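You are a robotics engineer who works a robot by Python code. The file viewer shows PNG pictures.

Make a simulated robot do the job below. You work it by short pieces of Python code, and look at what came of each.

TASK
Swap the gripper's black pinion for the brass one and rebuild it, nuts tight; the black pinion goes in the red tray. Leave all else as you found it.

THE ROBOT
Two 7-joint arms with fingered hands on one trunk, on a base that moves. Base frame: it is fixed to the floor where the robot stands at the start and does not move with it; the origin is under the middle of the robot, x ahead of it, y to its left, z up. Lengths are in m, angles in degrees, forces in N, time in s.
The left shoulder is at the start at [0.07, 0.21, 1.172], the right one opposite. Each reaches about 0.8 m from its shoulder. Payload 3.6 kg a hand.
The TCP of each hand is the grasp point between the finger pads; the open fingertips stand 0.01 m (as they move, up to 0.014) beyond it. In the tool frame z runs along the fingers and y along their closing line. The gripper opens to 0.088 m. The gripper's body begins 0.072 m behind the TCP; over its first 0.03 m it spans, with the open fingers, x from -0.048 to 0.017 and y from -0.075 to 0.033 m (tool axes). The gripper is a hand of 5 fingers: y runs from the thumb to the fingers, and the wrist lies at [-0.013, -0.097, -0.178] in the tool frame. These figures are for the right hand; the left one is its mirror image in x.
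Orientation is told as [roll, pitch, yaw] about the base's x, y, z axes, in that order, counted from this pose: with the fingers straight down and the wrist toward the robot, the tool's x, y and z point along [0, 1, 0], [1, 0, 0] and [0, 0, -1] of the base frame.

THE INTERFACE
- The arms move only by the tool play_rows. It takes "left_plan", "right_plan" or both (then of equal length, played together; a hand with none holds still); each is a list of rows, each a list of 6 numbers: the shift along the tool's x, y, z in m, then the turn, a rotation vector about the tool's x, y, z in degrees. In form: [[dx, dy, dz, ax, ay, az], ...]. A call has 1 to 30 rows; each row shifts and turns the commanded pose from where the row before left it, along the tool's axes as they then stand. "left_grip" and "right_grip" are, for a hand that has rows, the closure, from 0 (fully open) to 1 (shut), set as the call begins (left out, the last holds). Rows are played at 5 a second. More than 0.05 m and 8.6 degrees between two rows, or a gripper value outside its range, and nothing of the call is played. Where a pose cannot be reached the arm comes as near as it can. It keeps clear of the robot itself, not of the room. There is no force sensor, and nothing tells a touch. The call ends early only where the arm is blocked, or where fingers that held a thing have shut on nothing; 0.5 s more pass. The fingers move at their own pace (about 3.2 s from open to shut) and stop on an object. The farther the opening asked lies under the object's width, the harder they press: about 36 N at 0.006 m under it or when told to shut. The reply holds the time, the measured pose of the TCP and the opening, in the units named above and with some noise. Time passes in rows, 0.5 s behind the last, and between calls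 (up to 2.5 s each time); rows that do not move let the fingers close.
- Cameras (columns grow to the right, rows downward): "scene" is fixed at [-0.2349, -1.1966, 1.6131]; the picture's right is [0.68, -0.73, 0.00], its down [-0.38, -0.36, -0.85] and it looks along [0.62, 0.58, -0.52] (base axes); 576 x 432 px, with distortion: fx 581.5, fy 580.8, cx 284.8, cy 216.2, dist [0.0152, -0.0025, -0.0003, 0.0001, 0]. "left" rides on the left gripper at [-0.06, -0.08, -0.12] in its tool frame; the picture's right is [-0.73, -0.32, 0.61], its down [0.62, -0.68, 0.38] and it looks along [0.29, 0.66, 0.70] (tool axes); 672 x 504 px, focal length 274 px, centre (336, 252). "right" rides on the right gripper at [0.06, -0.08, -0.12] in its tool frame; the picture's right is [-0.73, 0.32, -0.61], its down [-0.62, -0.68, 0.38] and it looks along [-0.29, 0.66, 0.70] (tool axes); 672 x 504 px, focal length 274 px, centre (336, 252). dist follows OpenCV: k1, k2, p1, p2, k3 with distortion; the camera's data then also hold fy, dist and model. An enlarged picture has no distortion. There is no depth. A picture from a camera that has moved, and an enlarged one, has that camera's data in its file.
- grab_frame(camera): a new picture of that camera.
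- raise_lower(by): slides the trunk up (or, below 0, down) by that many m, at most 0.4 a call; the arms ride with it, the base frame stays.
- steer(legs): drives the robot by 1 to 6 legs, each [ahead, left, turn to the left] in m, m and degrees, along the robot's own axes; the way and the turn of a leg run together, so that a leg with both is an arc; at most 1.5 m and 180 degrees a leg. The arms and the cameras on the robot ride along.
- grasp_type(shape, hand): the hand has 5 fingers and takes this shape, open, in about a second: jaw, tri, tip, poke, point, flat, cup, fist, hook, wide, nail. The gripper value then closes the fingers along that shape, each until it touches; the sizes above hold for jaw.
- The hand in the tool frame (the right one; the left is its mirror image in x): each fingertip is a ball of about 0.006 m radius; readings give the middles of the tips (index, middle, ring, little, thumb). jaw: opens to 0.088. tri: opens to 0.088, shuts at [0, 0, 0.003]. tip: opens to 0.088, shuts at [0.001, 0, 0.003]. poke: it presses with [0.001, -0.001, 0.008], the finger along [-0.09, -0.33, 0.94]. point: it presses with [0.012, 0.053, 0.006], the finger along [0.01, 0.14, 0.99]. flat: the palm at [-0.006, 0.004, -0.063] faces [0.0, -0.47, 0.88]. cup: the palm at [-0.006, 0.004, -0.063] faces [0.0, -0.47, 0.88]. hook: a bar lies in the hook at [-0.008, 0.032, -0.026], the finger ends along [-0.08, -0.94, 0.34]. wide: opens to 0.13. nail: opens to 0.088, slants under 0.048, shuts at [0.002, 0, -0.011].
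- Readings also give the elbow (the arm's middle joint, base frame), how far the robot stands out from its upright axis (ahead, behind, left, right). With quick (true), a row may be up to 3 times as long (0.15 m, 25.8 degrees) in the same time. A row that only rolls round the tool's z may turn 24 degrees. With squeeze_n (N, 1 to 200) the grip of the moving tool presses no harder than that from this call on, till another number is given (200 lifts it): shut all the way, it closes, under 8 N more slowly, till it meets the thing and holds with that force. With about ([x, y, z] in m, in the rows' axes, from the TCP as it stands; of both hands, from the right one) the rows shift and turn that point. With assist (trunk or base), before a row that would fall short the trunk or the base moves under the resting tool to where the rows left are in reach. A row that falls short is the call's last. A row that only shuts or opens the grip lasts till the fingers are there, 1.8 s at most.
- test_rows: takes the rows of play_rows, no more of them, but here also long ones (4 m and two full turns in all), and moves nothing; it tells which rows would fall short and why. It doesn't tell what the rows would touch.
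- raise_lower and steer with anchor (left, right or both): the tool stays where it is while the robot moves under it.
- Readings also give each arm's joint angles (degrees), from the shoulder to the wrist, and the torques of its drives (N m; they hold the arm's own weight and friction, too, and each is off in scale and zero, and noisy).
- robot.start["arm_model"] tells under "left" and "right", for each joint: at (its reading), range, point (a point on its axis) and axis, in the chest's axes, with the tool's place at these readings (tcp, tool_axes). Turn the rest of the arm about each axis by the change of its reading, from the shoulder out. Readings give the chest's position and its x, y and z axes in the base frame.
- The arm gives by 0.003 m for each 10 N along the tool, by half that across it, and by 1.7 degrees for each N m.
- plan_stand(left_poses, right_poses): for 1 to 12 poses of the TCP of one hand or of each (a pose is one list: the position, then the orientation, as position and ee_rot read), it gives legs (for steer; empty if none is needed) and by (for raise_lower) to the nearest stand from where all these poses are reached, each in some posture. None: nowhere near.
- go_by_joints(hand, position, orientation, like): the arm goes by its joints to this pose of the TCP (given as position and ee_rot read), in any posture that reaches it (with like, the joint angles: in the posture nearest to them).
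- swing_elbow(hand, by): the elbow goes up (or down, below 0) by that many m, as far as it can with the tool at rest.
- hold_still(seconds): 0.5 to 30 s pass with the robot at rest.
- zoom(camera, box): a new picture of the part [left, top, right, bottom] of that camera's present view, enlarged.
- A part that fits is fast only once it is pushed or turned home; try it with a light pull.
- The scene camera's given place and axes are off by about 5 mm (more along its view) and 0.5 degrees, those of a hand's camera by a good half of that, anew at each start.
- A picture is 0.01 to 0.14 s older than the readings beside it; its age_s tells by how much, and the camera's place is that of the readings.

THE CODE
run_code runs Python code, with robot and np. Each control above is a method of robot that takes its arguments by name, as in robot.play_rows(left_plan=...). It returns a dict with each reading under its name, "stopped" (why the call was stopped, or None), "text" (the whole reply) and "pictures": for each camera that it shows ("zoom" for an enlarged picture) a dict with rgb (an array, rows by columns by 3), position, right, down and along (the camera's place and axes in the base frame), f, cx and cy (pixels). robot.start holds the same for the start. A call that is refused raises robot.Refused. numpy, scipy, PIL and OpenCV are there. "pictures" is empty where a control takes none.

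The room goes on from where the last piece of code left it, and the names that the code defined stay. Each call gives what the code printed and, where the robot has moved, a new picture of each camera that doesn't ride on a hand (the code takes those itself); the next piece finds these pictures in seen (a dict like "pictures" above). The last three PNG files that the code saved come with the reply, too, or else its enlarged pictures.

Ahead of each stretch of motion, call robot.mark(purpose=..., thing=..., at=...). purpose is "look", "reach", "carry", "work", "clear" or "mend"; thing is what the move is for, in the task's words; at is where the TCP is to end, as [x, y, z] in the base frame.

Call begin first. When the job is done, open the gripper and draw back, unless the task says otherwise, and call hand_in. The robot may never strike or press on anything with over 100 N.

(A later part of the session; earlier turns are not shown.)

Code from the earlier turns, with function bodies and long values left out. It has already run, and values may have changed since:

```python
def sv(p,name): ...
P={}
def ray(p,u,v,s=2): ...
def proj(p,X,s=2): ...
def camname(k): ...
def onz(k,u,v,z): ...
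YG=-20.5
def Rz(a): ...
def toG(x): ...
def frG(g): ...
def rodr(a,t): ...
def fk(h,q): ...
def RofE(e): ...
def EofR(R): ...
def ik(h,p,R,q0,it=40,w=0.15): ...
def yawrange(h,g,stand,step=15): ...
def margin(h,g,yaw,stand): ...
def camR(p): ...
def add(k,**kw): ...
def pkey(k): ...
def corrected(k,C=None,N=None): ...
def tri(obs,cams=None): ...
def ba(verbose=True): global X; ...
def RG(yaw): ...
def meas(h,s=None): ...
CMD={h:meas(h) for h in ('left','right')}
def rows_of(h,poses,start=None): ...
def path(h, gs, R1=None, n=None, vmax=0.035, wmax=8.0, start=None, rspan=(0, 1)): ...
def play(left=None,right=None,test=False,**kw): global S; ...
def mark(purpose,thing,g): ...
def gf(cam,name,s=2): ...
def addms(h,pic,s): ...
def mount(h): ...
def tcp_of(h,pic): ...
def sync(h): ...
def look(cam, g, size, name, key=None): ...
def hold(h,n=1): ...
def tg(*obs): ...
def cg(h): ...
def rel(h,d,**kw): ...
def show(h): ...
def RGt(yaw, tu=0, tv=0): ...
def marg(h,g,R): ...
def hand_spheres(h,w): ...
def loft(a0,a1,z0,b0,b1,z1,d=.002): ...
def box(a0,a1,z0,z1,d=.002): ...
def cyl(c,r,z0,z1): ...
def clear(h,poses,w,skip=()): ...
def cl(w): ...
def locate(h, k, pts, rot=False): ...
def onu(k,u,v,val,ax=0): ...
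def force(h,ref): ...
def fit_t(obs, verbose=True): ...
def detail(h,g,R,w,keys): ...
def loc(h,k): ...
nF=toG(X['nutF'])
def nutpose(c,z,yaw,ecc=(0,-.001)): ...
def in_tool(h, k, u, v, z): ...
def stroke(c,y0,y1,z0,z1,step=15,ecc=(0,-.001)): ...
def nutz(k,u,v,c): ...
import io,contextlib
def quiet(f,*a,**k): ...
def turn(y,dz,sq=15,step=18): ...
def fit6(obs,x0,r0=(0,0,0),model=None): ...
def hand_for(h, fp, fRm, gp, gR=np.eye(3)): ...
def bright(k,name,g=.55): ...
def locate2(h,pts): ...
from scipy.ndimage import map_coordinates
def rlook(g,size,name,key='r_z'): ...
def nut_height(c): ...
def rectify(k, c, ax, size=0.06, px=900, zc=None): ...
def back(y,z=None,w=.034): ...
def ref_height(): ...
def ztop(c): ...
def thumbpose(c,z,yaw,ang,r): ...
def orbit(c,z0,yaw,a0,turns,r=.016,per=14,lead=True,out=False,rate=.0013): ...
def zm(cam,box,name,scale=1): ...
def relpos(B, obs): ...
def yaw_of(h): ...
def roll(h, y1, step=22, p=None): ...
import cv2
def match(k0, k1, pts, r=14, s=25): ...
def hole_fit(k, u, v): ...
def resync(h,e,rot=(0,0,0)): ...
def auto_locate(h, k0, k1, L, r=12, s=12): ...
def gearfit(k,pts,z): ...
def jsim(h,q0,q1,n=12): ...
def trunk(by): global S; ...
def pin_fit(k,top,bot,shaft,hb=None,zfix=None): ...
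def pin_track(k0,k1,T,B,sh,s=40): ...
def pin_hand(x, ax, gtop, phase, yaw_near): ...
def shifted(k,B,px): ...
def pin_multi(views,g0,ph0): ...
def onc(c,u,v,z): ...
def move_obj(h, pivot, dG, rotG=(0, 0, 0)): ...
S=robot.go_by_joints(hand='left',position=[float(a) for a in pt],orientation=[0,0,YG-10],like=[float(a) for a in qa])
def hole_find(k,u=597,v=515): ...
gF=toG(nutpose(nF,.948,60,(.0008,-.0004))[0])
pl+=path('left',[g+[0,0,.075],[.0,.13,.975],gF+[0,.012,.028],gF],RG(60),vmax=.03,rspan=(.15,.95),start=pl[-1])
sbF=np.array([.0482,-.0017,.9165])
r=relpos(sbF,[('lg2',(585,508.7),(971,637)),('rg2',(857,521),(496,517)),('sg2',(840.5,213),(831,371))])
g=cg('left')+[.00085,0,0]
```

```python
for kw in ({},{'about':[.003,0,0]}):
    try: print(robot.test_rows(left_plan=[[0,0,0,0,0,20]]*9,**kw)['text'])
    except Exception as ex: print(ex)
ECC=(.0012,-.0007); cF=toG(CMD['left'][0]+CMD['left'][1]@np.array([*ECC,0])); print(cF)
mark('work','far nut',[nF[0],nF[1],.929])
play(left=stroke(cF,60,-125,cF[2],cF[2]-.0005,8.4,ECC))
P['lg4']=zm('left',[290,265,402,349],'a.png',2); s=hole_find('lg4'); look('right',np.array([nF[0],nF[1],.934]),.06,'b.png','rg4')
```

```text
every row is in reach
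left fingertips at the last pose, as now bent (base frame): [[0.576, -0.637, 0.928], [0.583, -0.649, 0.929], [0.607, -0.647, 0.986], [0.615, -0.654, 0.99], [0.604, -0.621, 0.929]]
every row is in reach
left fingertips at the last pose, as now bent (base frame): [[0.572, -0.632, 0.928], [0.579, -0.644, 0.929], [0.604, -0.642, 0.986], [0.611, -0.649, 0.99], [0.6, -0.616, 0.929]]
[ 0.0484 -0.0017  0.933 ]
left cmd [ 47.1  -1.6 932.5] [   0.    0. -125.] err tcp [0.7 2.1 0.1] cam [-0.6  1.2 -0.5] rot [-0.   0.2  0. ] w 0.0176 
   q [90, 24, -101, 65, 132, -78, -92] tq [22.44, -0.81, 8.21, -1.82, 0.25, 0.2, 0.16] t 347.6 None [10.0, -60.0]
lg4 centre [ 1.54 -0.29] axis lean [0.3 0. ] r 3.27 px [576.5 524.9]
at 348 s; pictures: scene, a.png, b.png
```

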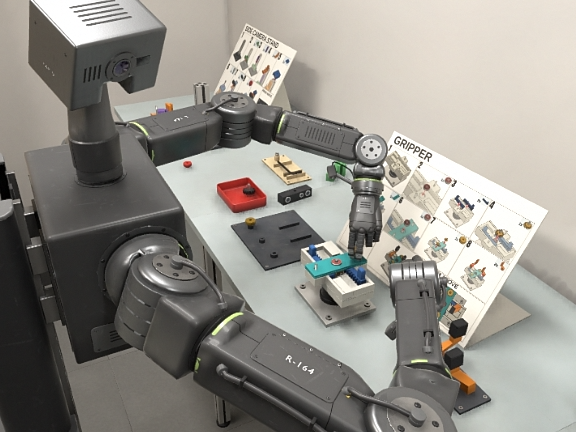

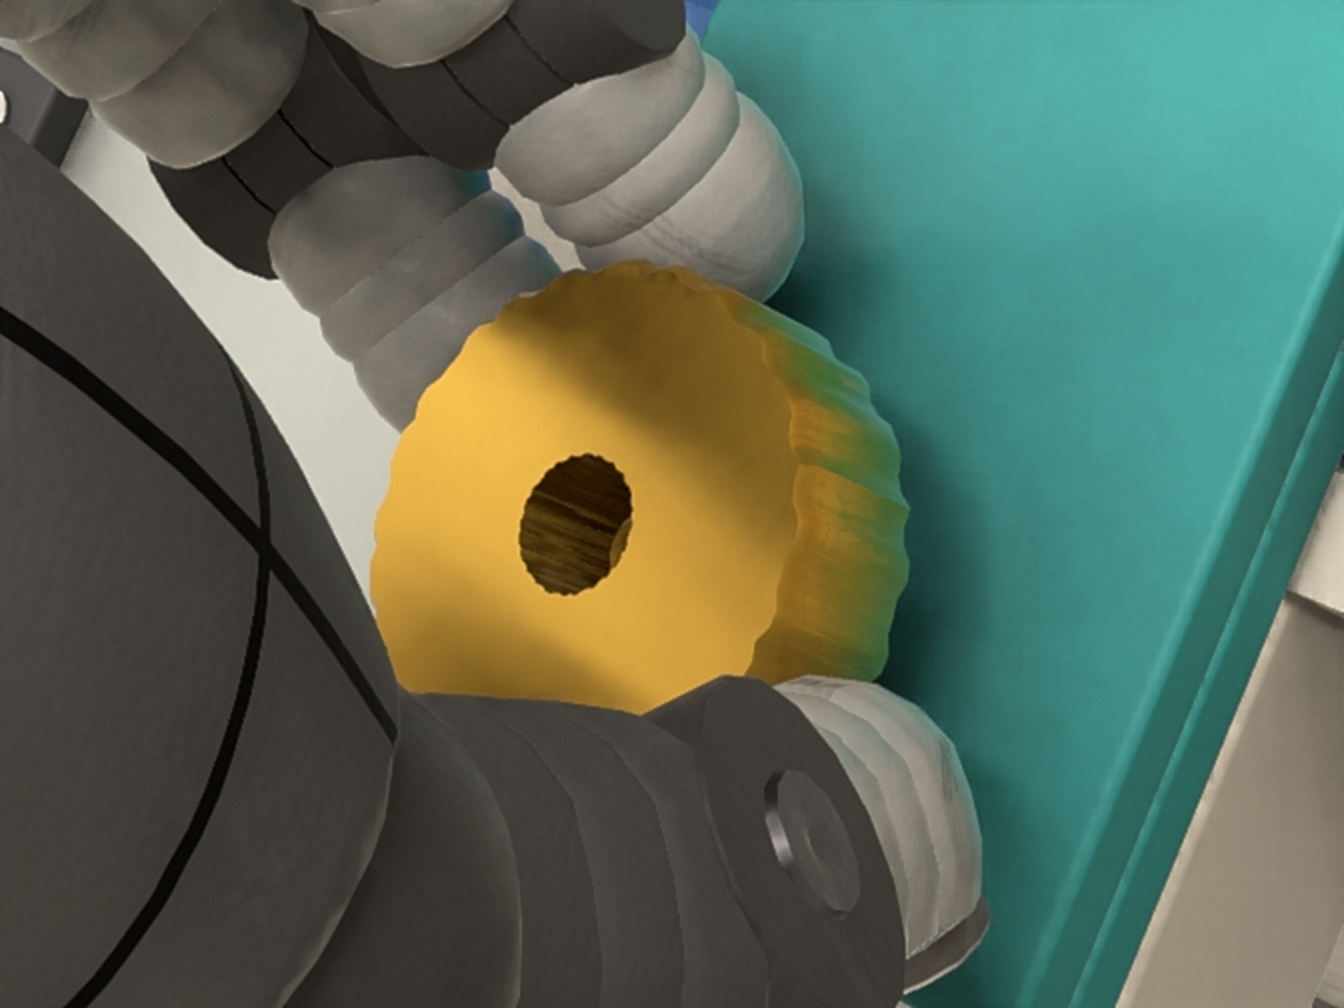

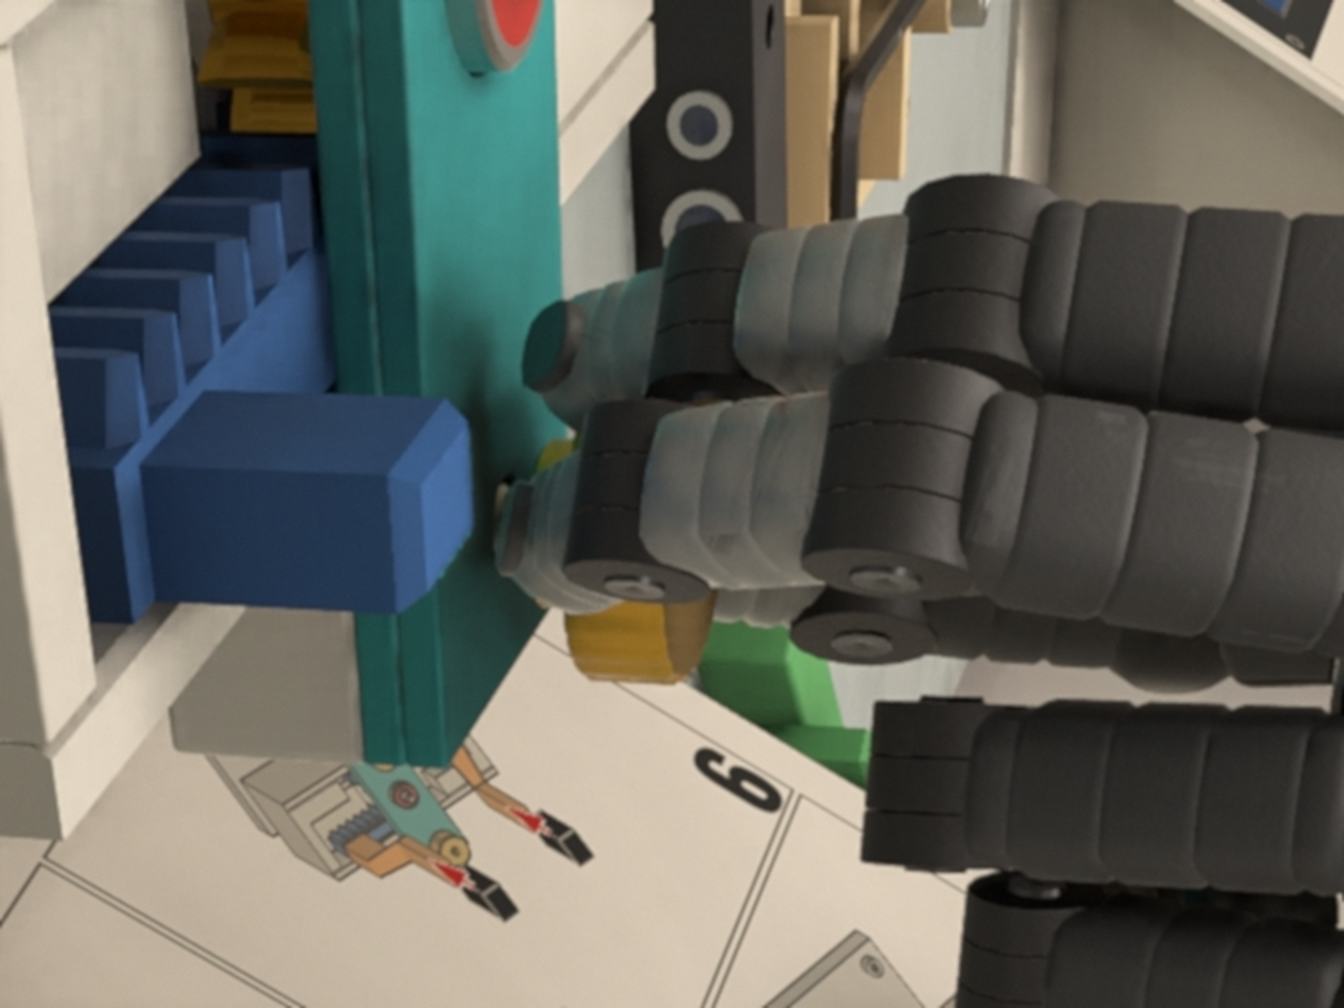

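```python
ECC=(.0007,-.0007)
def rollplay(y1,step,grip,sq=None,shift=None,h='left',lead=1):
    # lead rows for the fingers, then a roll about the pinch's middle; a shift (G) rides on the last, slow row
    global S
    d=yaw_of(h)-y1; sg=np.sign(d); n=1
    while True:
        w=np.minimum(1,np.minimum(np.arange(n)+1,n-np.arange(n))/2.)
        if w.max()/w.sum()*abs(d)<=step: break
        n+=1
    a=w/w.sum()*d
    if shift is not None and abs(a[-1])>8: a[:-1]*=(d-8*sg)/a[:-1].sum(); a[-1]=8*sg
    rows=[[0.]*6 for _ in range(lead)]+[[0,0,0,0,0,float(x)] for x in a]
    p,R=CMD[h]; e=np.array([*ECC,0]); c=p+R@e
    if shift is not None:
        sh=Rz(YG)@np.array(shift); rows[-1][:3]=[float(x) for x in (R@Rz(a[:-1].sum())).T@sh]; c=c+sh
    kw={h+'_plan':rows,'about':[float(x) for x in e]}
    if grip is not None: kw[h+'_grip']=grip
    if sq: kw['squeeze_n']=sq
    S=robot.play_rows(**kw); R=R@Rz(d); CMD[h]=(c-R@e,R)
    if S['stopped']: print(S['text']); raise RuntimeError('stopped')
def nutpic(name='/tmp/x.png'):
    P['ln']=zm('left',[290,265,402,349],name,2); return hole_find('ln')
def cycle(y0,y1,dz,sq,corr=(0,0),step=18,name='/tmp/x.png'):
    rollplay(y0,22,cl(.035),shift=[corr[0],corr[1],dz]); s=nutpic()
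    if np.abs(s[:2]-[.0005,-.0006]).max()>.002: raise RuntimeError('off centre')
    rollplay(y1,step,1.0,sq); print(S['left_width'],S['left_joint torques'],S['clock']); s2=nutpic(name)
    if np.abs(s2[:2]-[.0005,-.0006]).max()>.003: raise RuntimeError('slid')
    return s,s2
corr=(CMD['left'][1]@np.array([.001,.0003,0])@Rz(YG))[:2]
for i in range(6):
    cycle(60,-125,-.00051,10,corr if i==0 else (0,0),name='a.png' if i==2 else 'b.png')
show('left')
```

```text
ln centre [ 0.15 -0.3 ] axis lean [-0.4 -0.3] r 3.3 px [596.  506.8]
0.0166 [21.47, -0.98, 8.4, -1.96, 0.23, 0.58, 0.21] 355.8
ln centre [0.72 0.68] axis lean [-0.3  0.1] r 3.29 px [582.5 497.3]
ln centre [0.76 0.33] axis lean [ 0.1 -0.1] r 3.3 px [581.  503.8]
0.0163 [20.72, -1.22, 8.81, -0.54, 0.51, 0.14, 0.24] 364.1
ln centre [0.6  0.47] axis lean [0.1 0.1] r 3.29 px [586.2 499.4]
ln centre [0.86 1.25] axis lean [0.4 0.6] r 3.34 px [574.3 489. ]
0.0176 [23.26, -1.31, 8.77, -0.44, 0.77, -0.27, 0.27] 372.1
ln centre [1.35 1.31] axis lean [0.  0.1] r 3.32 px [567.4 494.8]
ln centre [0.15 0.79] axis lean [0.3 0.6] r 3.31 px [589.6 489.4]
0.0184 [23.42, 0.69, 7.51, -2.71, -0.1, 0.34, 0.14] 380.1
ln centre [0.39 0.92] axis lean [0.  0.3] r 3.31 px [585.1 489.2]
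ln centre [-0.46  0.17] axis lean [0.1 0.6] r 3.29 px [603.7 491.9]
0.0199 [21.51, -1.05, 7.17, -0.42, 0.52, -0.33, 0.27] 388.3
ln centre [0.5  0.81] axis lean [-0.1 -0.1] r 3.3 px [582.2 490.3]
ln centre [0.01 0.73] axis lean [0.5 0.8] r 3.28 px [592.9 488.1]
0.0189 [22.76, -0.94, 7.96, -0.69, 0.56, -0.36, 0.28] 396.6
ln centre [-0.15  0.59] axis lean [-0.9 -1.7] r 3.3 px [596.9 489. ]
left cmd [ 47.7  -2.4 929.4] [   0.    0. -125.] err tcp [0.1 2.7 0.5] cam [1.1 1.5 0.4] rot [ 0.   0.1 -0.2] w 0.0189 
   q [88, 23, -100, 64, 130, -78, -92] tq [22.76, -0.94, 7.96, -0.69, 0.56, -0.36, 0.28] t 396.6 None [10.0, -60.0]
at 397 s; pictures: scene, a.png, b.png
```

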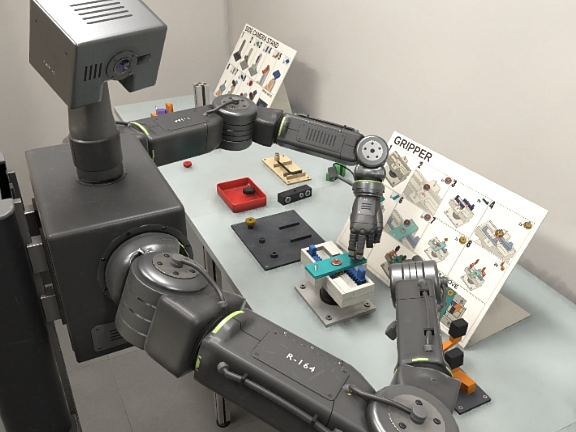

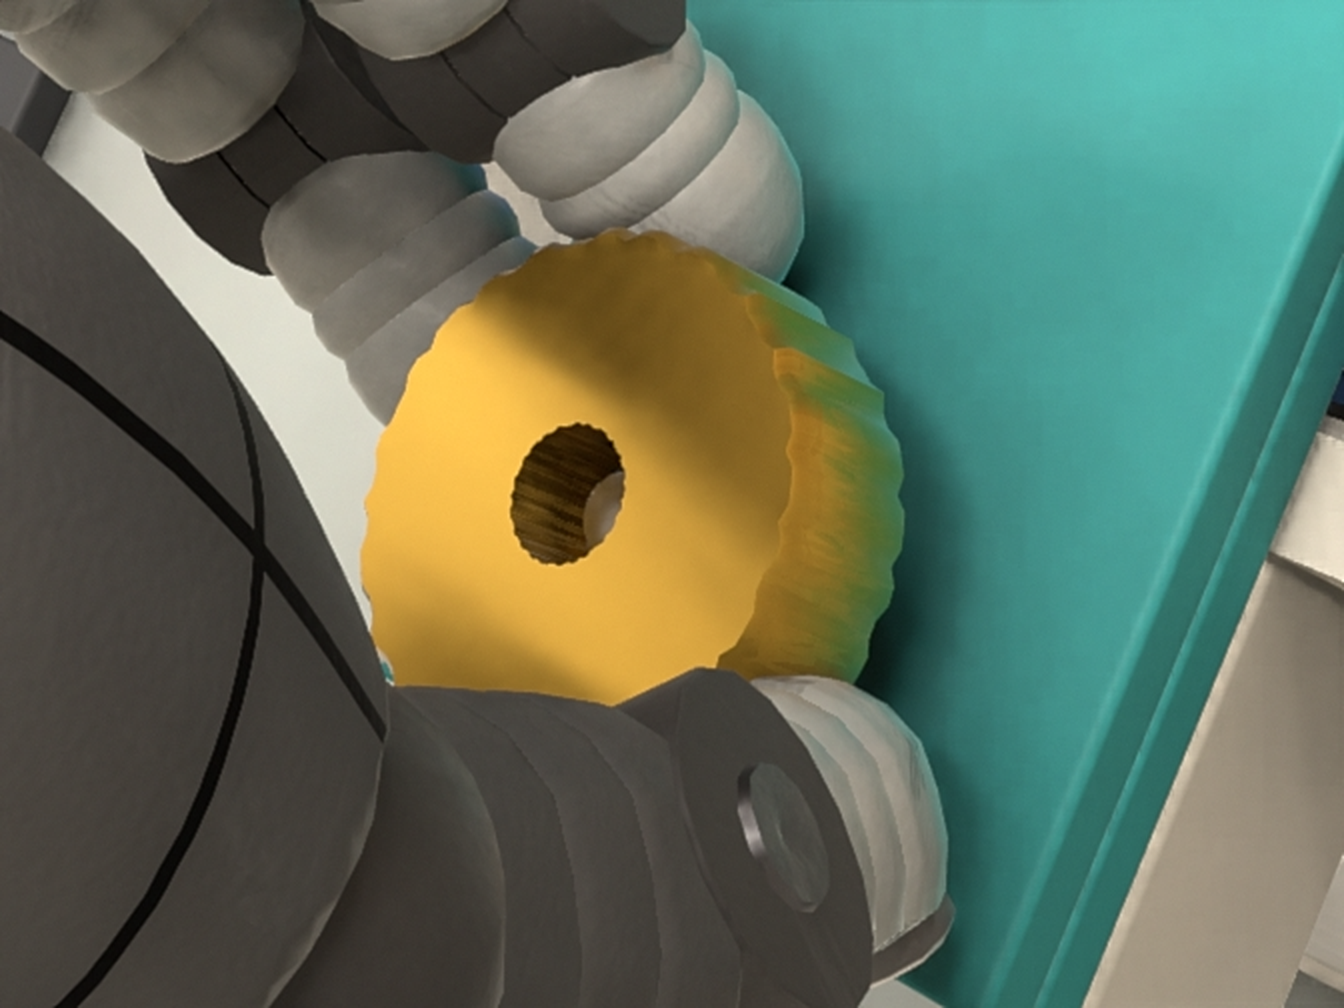

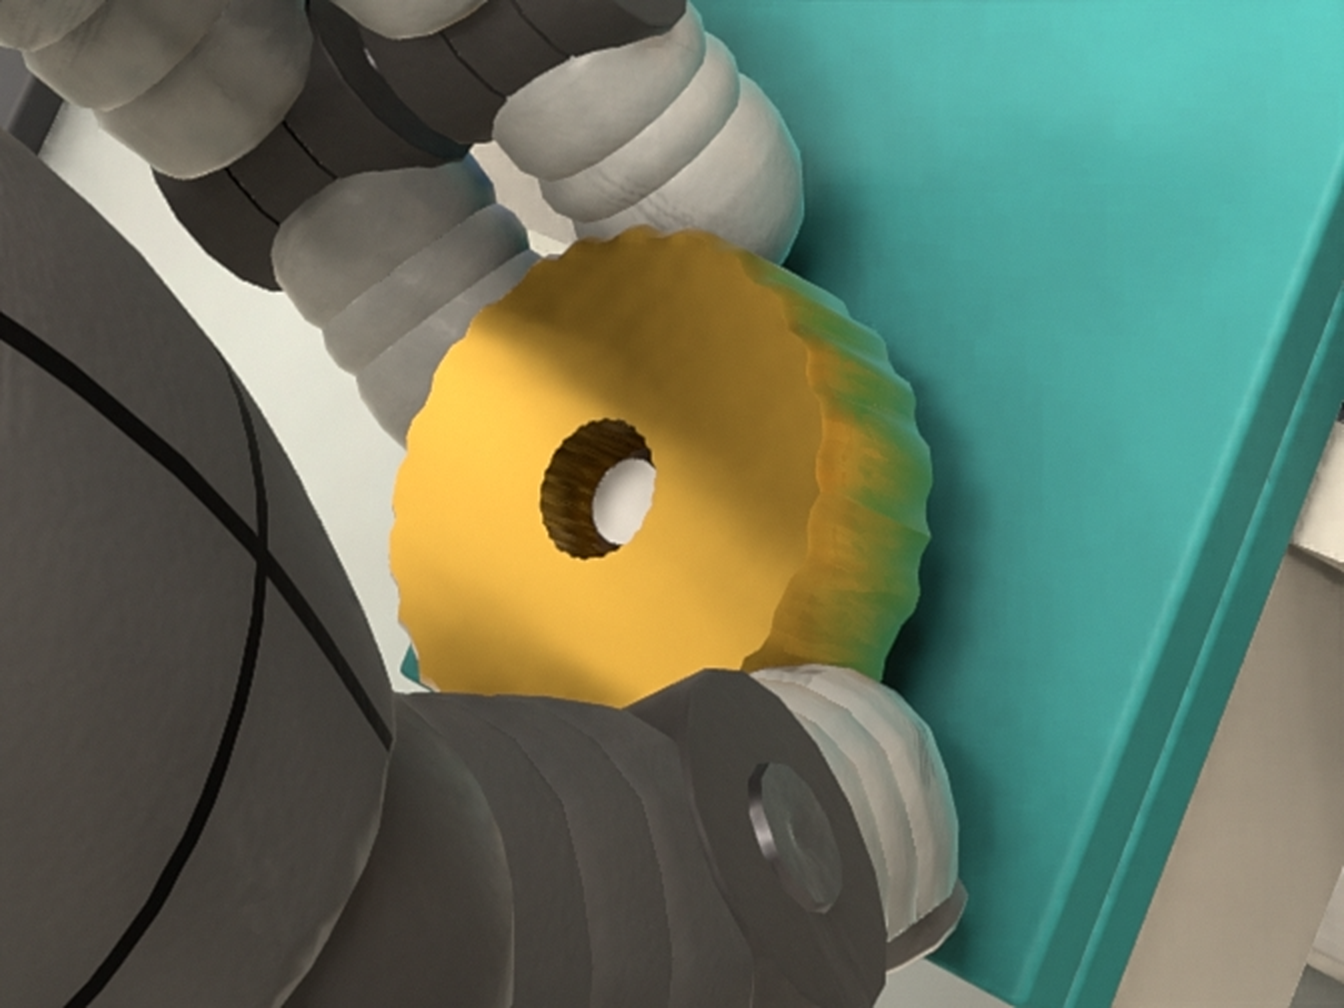

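```python
def twist(h,ref):
    q=S[h+'_joint angles'];x,R,pts,axs=fk(h,q);J=np.c_[np.cross(axs,x-pts),axs@R[:,2]]
    dt=np.array(S[h+'_joint torques'])-ref; w=1/np.array([.8,.8,.5,.5,.1,.1,.04]); F=np.linalg.lstsq(J*w[:,None],dt*w,rcond=None)[0]; return np.round(F,2)
rollplay(60,22,cl(.035),shift=[0,0,-.0002]); s=nutpic('a.png'); print(S['left_joint torques'])
rollplay(-60,14,1.0,25); print(S['left_width'],S['left_joint torques'],S['left_joint angles']); s=nutpic('b.png'); P['lt0']=P['ln']
```

```text
ln centre [ 0.48 -0.48] axis lean [0.7 0.4] r 3.29 px [593.6 515.7]
[18.64, 0.73, 5.49, -3.7, -0.41, -0.47, 0.29]
0.0139 [20.76, 0.3, 10.66, -3.33, -0.27, 1.13, 0.21] [101.8, 36.6, -118.2, 98.5, 99.4, -30.8, -3.6]
ln centre [1.37 0.77] axis lean [0.1 0. ] r 3.32 px [571.4 503.5]
at 404 s; pictures: scene, a.png, b.png
```

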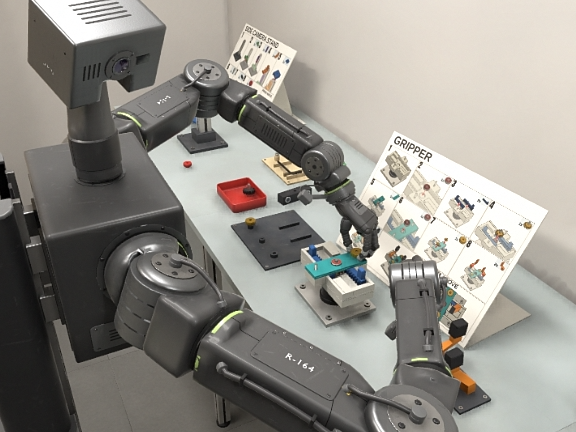

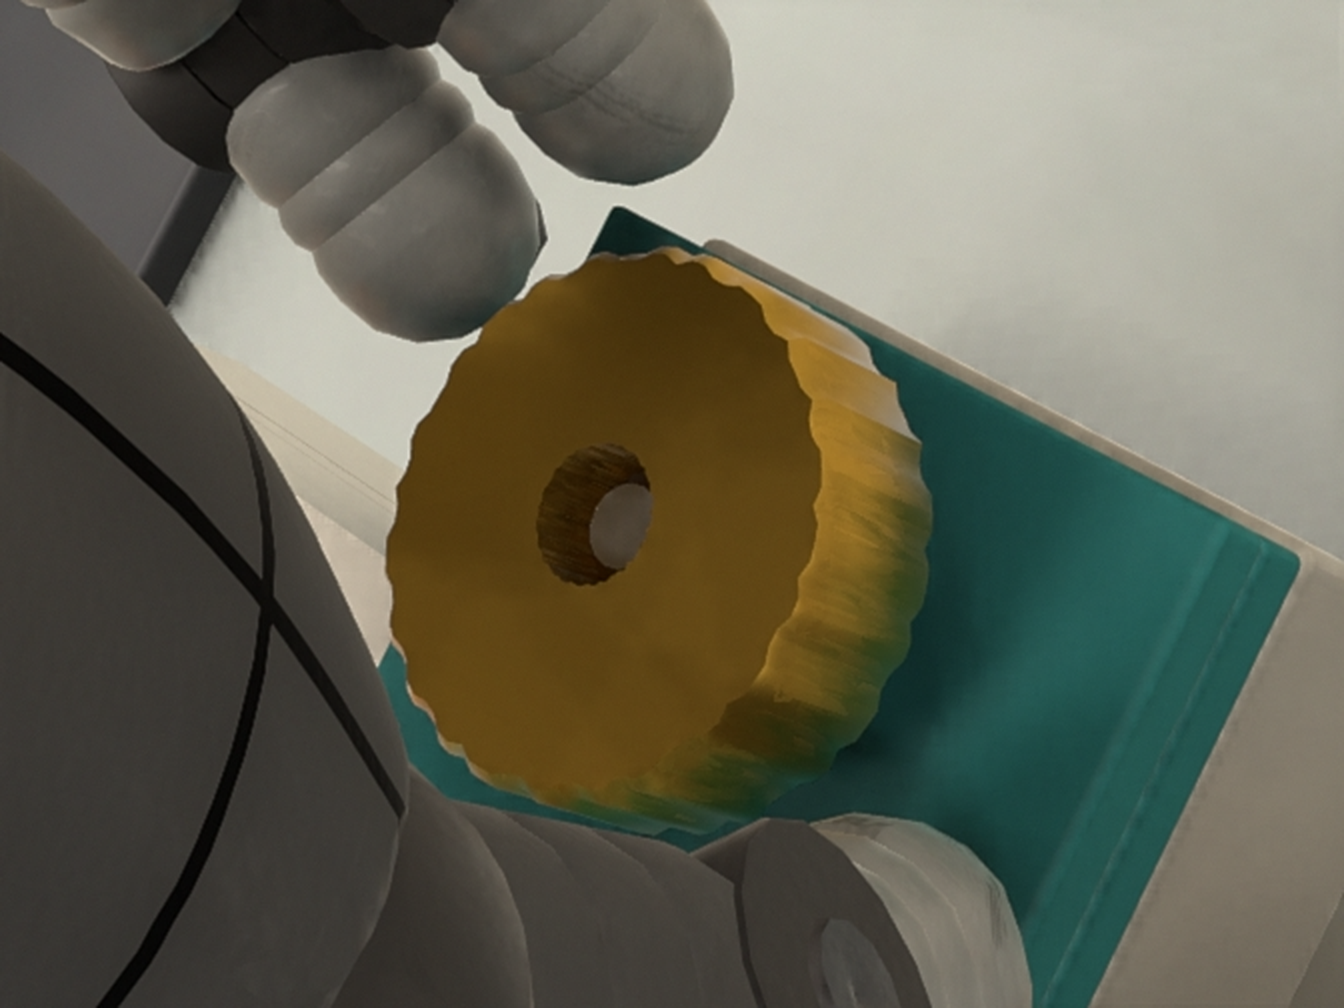

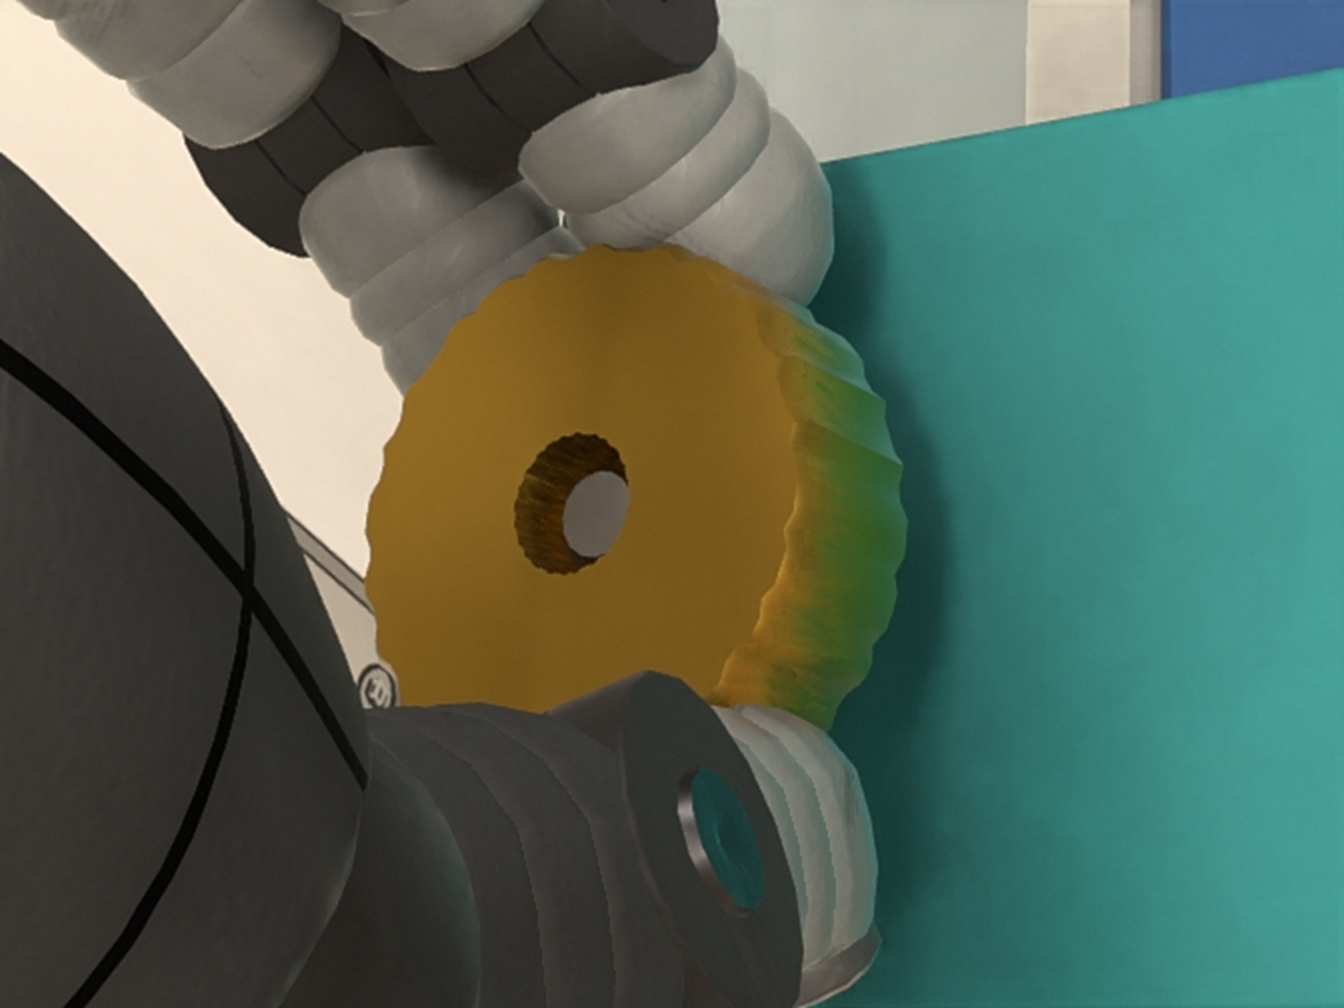

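```python
rollplay(-95,8.4,1.0,200,lead=0); print(S['left_width'],S['left_joint torques'],S['left_joint angles']); s=nutpic('a.png'); P['lt1']=P['ln']
if abs(S['left_joint torques'][6]-.25)<.2:
    rollplay(-125,8.4,None,lead=0); print(S['left_width'],S['left_joint torques'],S['left_joint angles']); s=nutpic('b.png'); P['lt2']=P['ln']
show('left')
```

```text
0.0124 [20.87, -1.11, 9.92, 0.42, 0.76, -0.32, 0.4] [89.5, 33.2, -101.1, 81.4, 123.4, -56.1, -60.0]
ln centre [-0.67  0.09] axis lean [0.1 0.5] r 3.31 px [609.3 489.8]
0.0119 [23.65, -0.63, 8.74, -0.45, 0.87, -0.49, 0.25] [88.5, 23.4, -100.6, 64.4, 131.6, -77.8, -92.0]
ln centre [0.43 0.28] axis lean [-0.3 -0.6] r 3.3 px [589.8 501.1]
left cmd [ 47.7  -2.4 929.2] [   0.    0. -125.] err tcp [-0.2  2.6 -0.3] cam [ 1.2  1.9 -2.4] rot [-0.3  0.2 -0.1] w 0.0119 
   q [88, 23, -101, 64, 132, -78, -92] tq [23.65, -0.63, 8.74, -0.45, 0.87, -0.49, 0.25] t 407.5 None [10.0, -60.0]
at 408 s; pictures: scene, a.png, b.png
```

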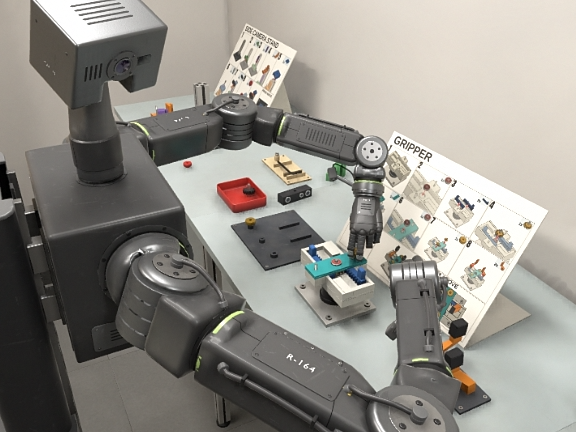

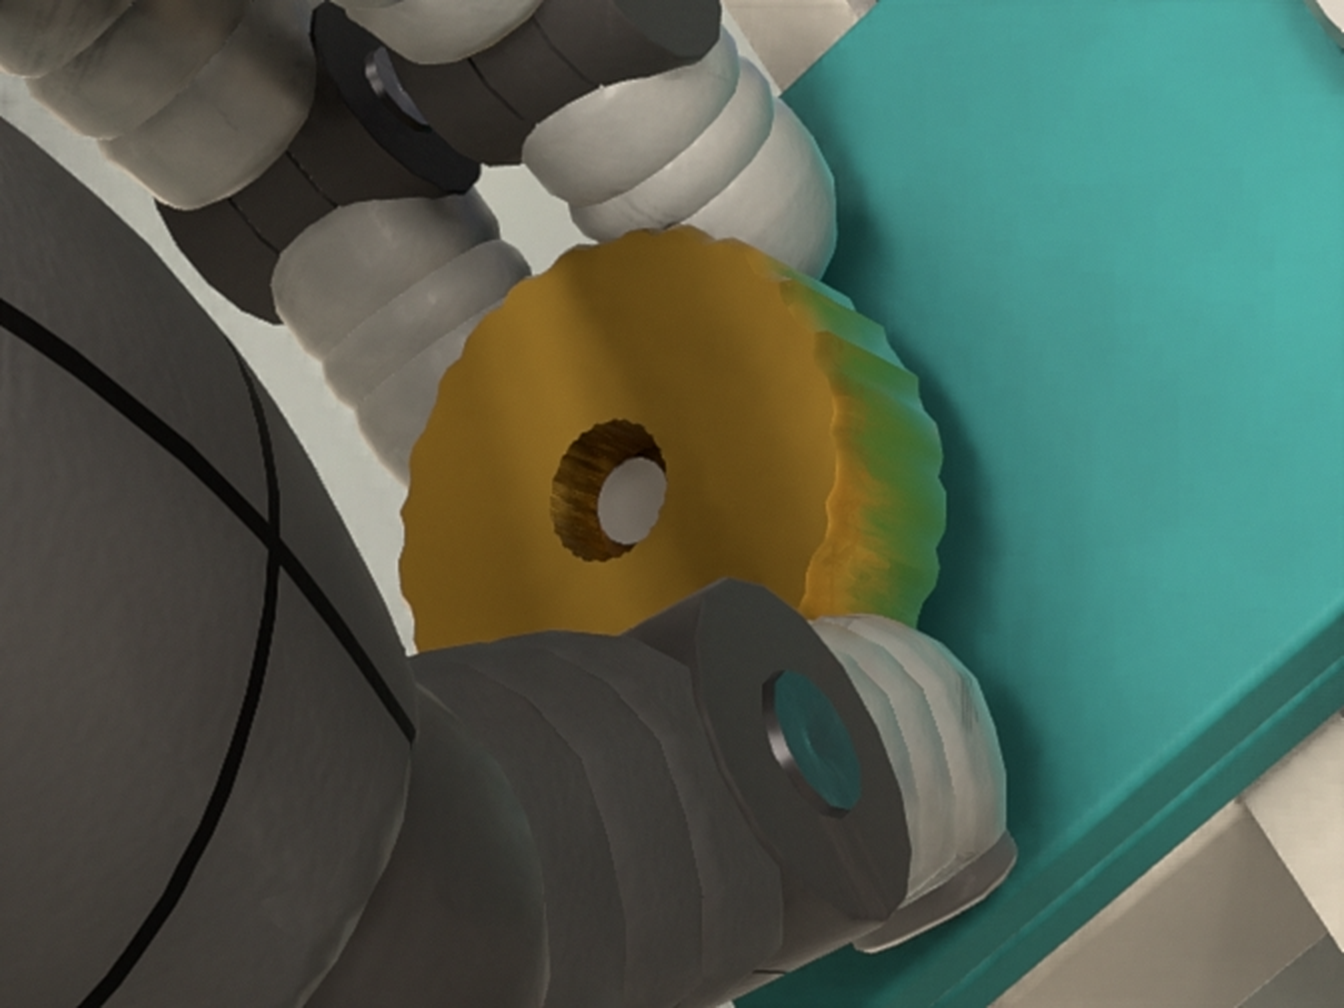

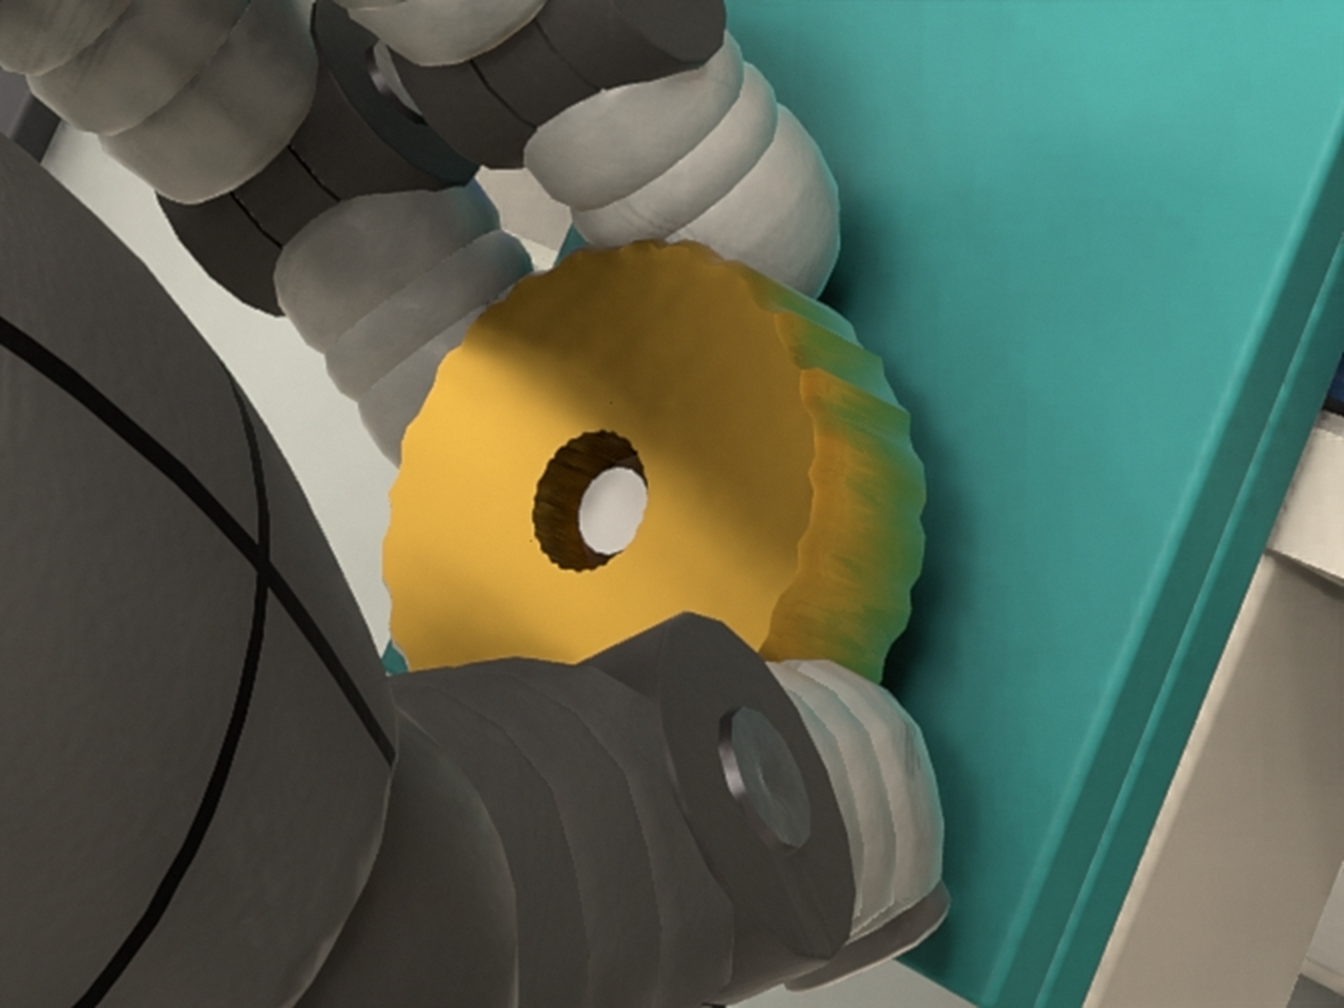

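```python
def stud_depth(k):
    b=io.StringIO()
    with contextlib.redirect_stdout(b): s=hole_find(k)
    p,R=tcp_of('left',P[k]); c=corrected(k,N={}); o=R.T@(c['position']-p)
    c0=np.array([s[0],s[1],-.0015]); c0=o+(c0-o)*(.00327/s[4])
    im=cv2.GaussianBlur(P[k]['rgb'][...,2].astype(np.float32),(0,0),.7)
    a=np.radians(np.arange(0,360,5)); best=[]
    out=np.c_[np.cos(a),np.sin(a),0*a]; use=out@np.array([.6,.8,0])>-.1
    def score(d,r):
        f=lambda rr: (lambda uv: map_coordinates(im,[uv[:,1]-.5,uv[:,0]-.5],order=1))(proj(c,(c0+[0,0,d]+out[use]*rr)@R.T+p,1))
        return (f(r-.00008)-f(r+.00008)).mean()
    ds=np.arange(.001,.0045,.00001); sc=[score(d,.00205) for d in ds]; return round(ds[int(np.argmax(sc))]*1000,2)
for k in ('lf0','lf1','lf2','lf3','lf4','lt0','lt1','lt2'): print(k,stud_depth(k))
```

```text
lf0 1.9
lf1 1.93
lf2 2.12
lf3 2.48
lf4 4.04
lt0 2.11
lt1 2.0
lt2 1.96
at 408 s; pictures: none, as the robot has not moved
```

```python
rollplay(-30,22,cl(.035)); s=nutpic('c.png'); P['lt3']=P['ln']; print(S['left_joint torques'],stud_depth('ln'))
rollplay(-60,8.4,1.0,200); print(S['left_width'],S['left_joint torques']); s=nutpic('a.png'); P['lt4']=P['ln']; print(stud_depth('ln')); show('left')
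```

```text
ln centre [-0.58 -0.57] axis lean [-0.2 -0.4] r 3.29 px [611.5 503.3]
[17.85, -0.34, 8.22, -1.88, -0.34, 0.24, 0.16] 2.01
0.0136 [17.14, -1.59, 9.57, -0.34, 0.24, 0.91, 0.31]
ln centre [-1.47 -0.2 ] axis lean [ 0.3 -0.2] r 3.29 px [623.1 485.4]
1.92
left cmd [ 48.4  -3.2 929.2] [  0.   0. -60.] err tcp [ 0.6  2.6 -0.4] cam [ 0.3  2.  -0.4] rot [-0.1  0.1 -0.1] w 0.0136 
   q [102, 36, -118, 98, 100, -31, -4] tq [17.14, -1.59, 9.57, -0.34, 0.24, 0.91, 0.31] t 413.4 None [70.0, 0.0]
at 413 s; pictures: scene, c.png, a.png
```

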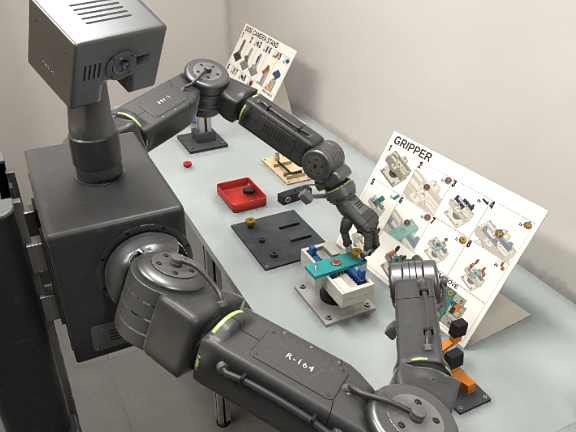

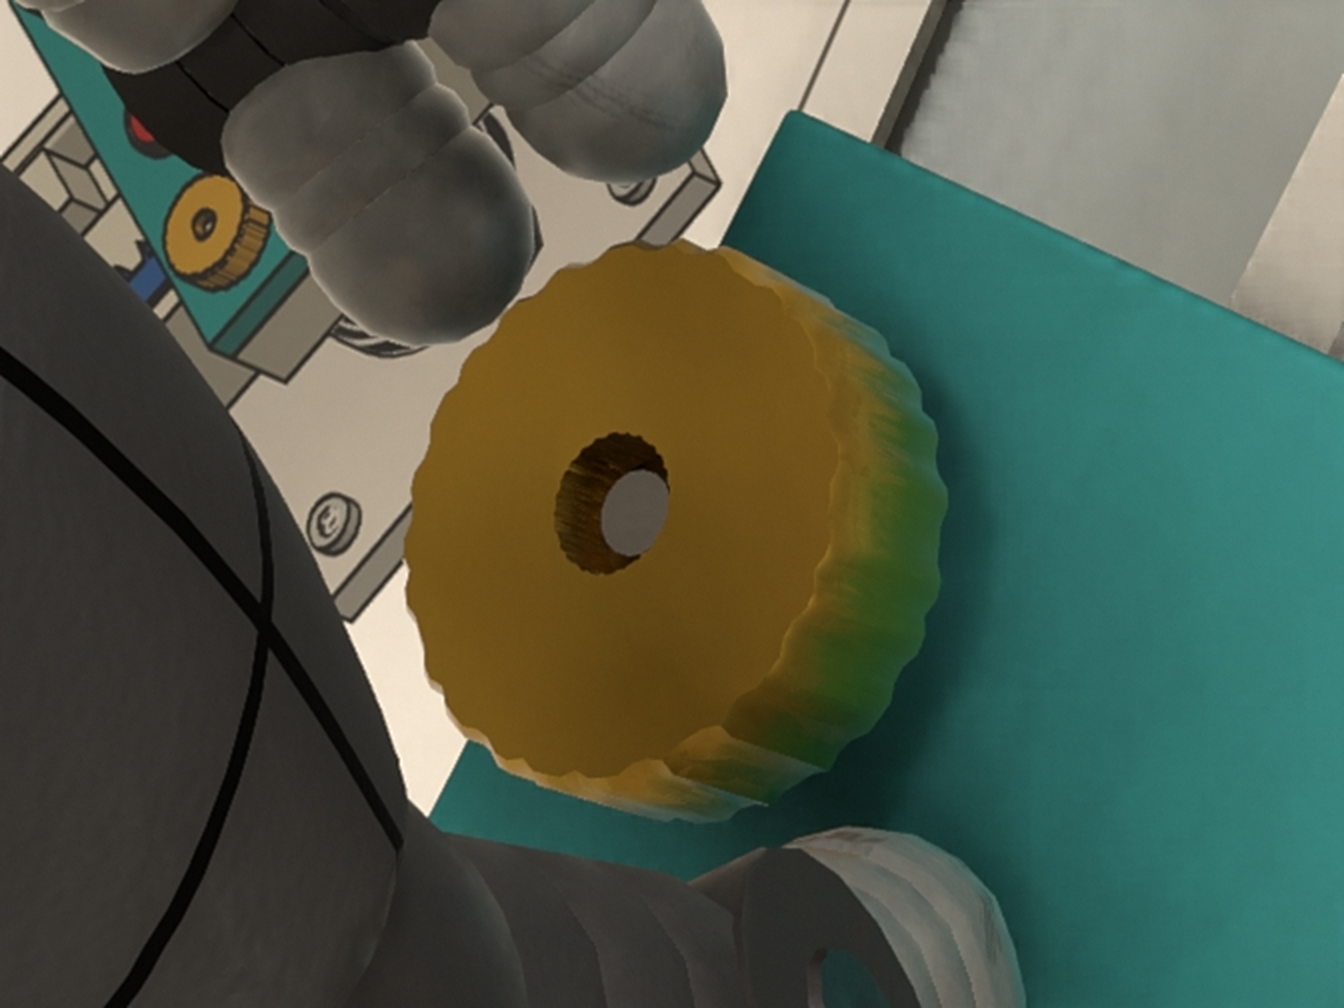

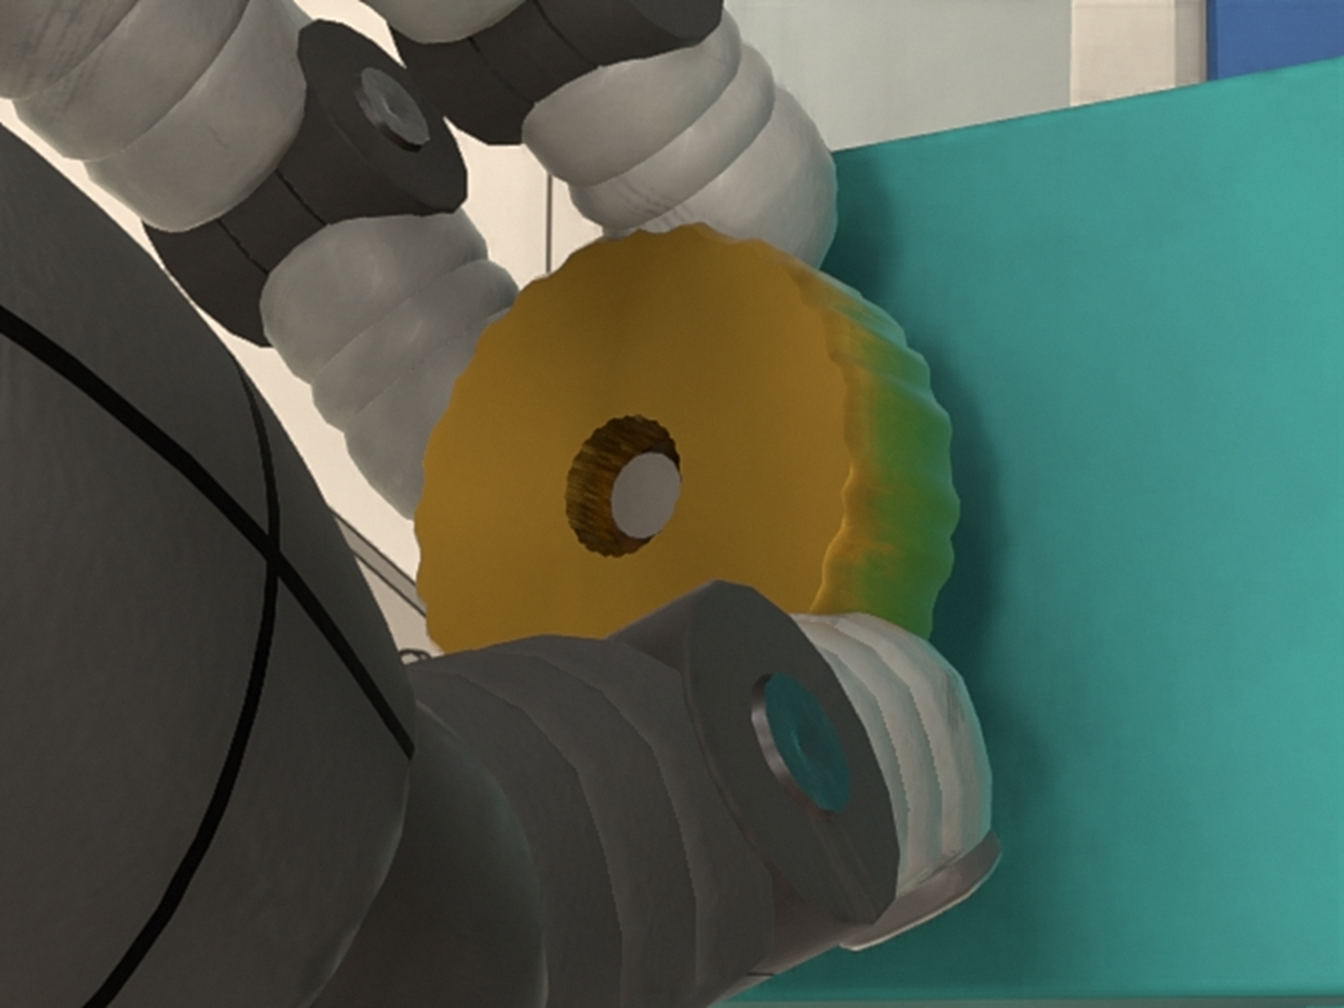

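```python
def knurl(k,N=None):
    b=io.StringIO()
    with contextlib.redirect_stdout(b): s=hole_find(k)
    p,R=tcp_of('left',P[k]); c=corrected(k,N={}); c0=np.array([s[0],s[1],-.0015])
    im=P[k]['rgb'].astype(np.float32); sat=(im[...,0]-im[...,2])/(im.sum(-1)+10)
    A_=np.radians(np.arange(-15,135,1.)); rr=np.arange(.0112,.0138,.00002); r=[]
    for a in A_:
        uv=proj(c,(c0+np.outer(rr,[np.cos(a),np.sin(a),0]))@R.T+p,1); y=map_coordinates(sat,[uv[:,1]-.5,uv[:,0]-.5],order=1); r.append(rr[0]+.00002*np.clip((y-.1)/.2,0,1).sum())
    r=np.array(r); r-=np.polyval(np.polyfit(A_,r,5),A_)
    if N is None: return {n:round(abs((r*np.exp(1j*n*A_)).mean())*2e3,3) for n in range(20,34,2)}
    z=(r*np.exp(1j*N*A_)).mean(); return np.degrees(np.angle(z))/N
print(knurl('lt4'),knurl('lf0'))
x,R,pts,axs=fk('left',S['left_joint angles']); print(np.round(axs@R,2))
print(twist('left',np.array([20.76,0.3,10.66,-3.33,-0.27,1.13,0.21])))
```

```text
{20: np.float64(0.055), 22: np.float64(0.048), 24: np.float64(0.155), 26: np.float64(0.017), 28: np.float64(0.03), 30: np.float64(0.05), 32: np.float64(0.028)} {20: np.float64(0.053), 22: np.float64(0.039), 24: np.float64(0.166), 26: np.float64(0.024), 28: np.float64(0.005), 30: np.float64(0.053), 32: np.float64(0.004)}
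[[-0.5   0.87  0.  ]
 [-0.18 -0.1  -0.98]
 [-0.98  0.12  0.17]
 [ 0.11 -0.38  0.92]
 [-0.03 -0.93 -0.38]
 [-1.    0.05 -0.04]
 [ 0.   -0.6  -0.8 ]]
[-3.39 -4.25 -5.27  0.05]
at 413 s; pictures: none, as the robot has not moved
```

```python
ph0=knurl('lt4',24); T0=np.array(S['left_joint torques'])
for i in range(2):
    rollplay(yaw_of('left')-12,8.4,None,lead=0); s=nutpic('ab'[i]+'.png'); P['lu%d'%i]=P['ln']; ph=knurl('ln',24)
    print('yaw',round(yaw_of('left')),'nut lag',round((ph0-ph+1.5)%15-1.5,1),'depth',stud_depth('ln'),S['left_width'],S['left_joint torques'],twist('left',T0)); ph0=ph
```

```text
ln centre [-1.26 -0.22] axis lean [-0.2 -0.5] r 3.29 px [620.4 489. ]
yaw -72 nut lag -0.3 depth 1.89 0.0135 [18.26, -1.59, 9.89, -0.01, 0.45, 0.35, 0.27] [-3.29  2.83  3.6   0.12]
ln centre [-0.68  0.01] axis lean [ 0. -1.] r 3.3 px [609.9 491.3]
yaw -84 nut lag 13.3 depth 1.89 0.0132 [18.6, -1.58, 9.82, -0.23, 0.31, 0.4, 0.19] [-1.92  2.59  3.07  0.21]
at 416 s; pictures: scene, a.png, b.png
```

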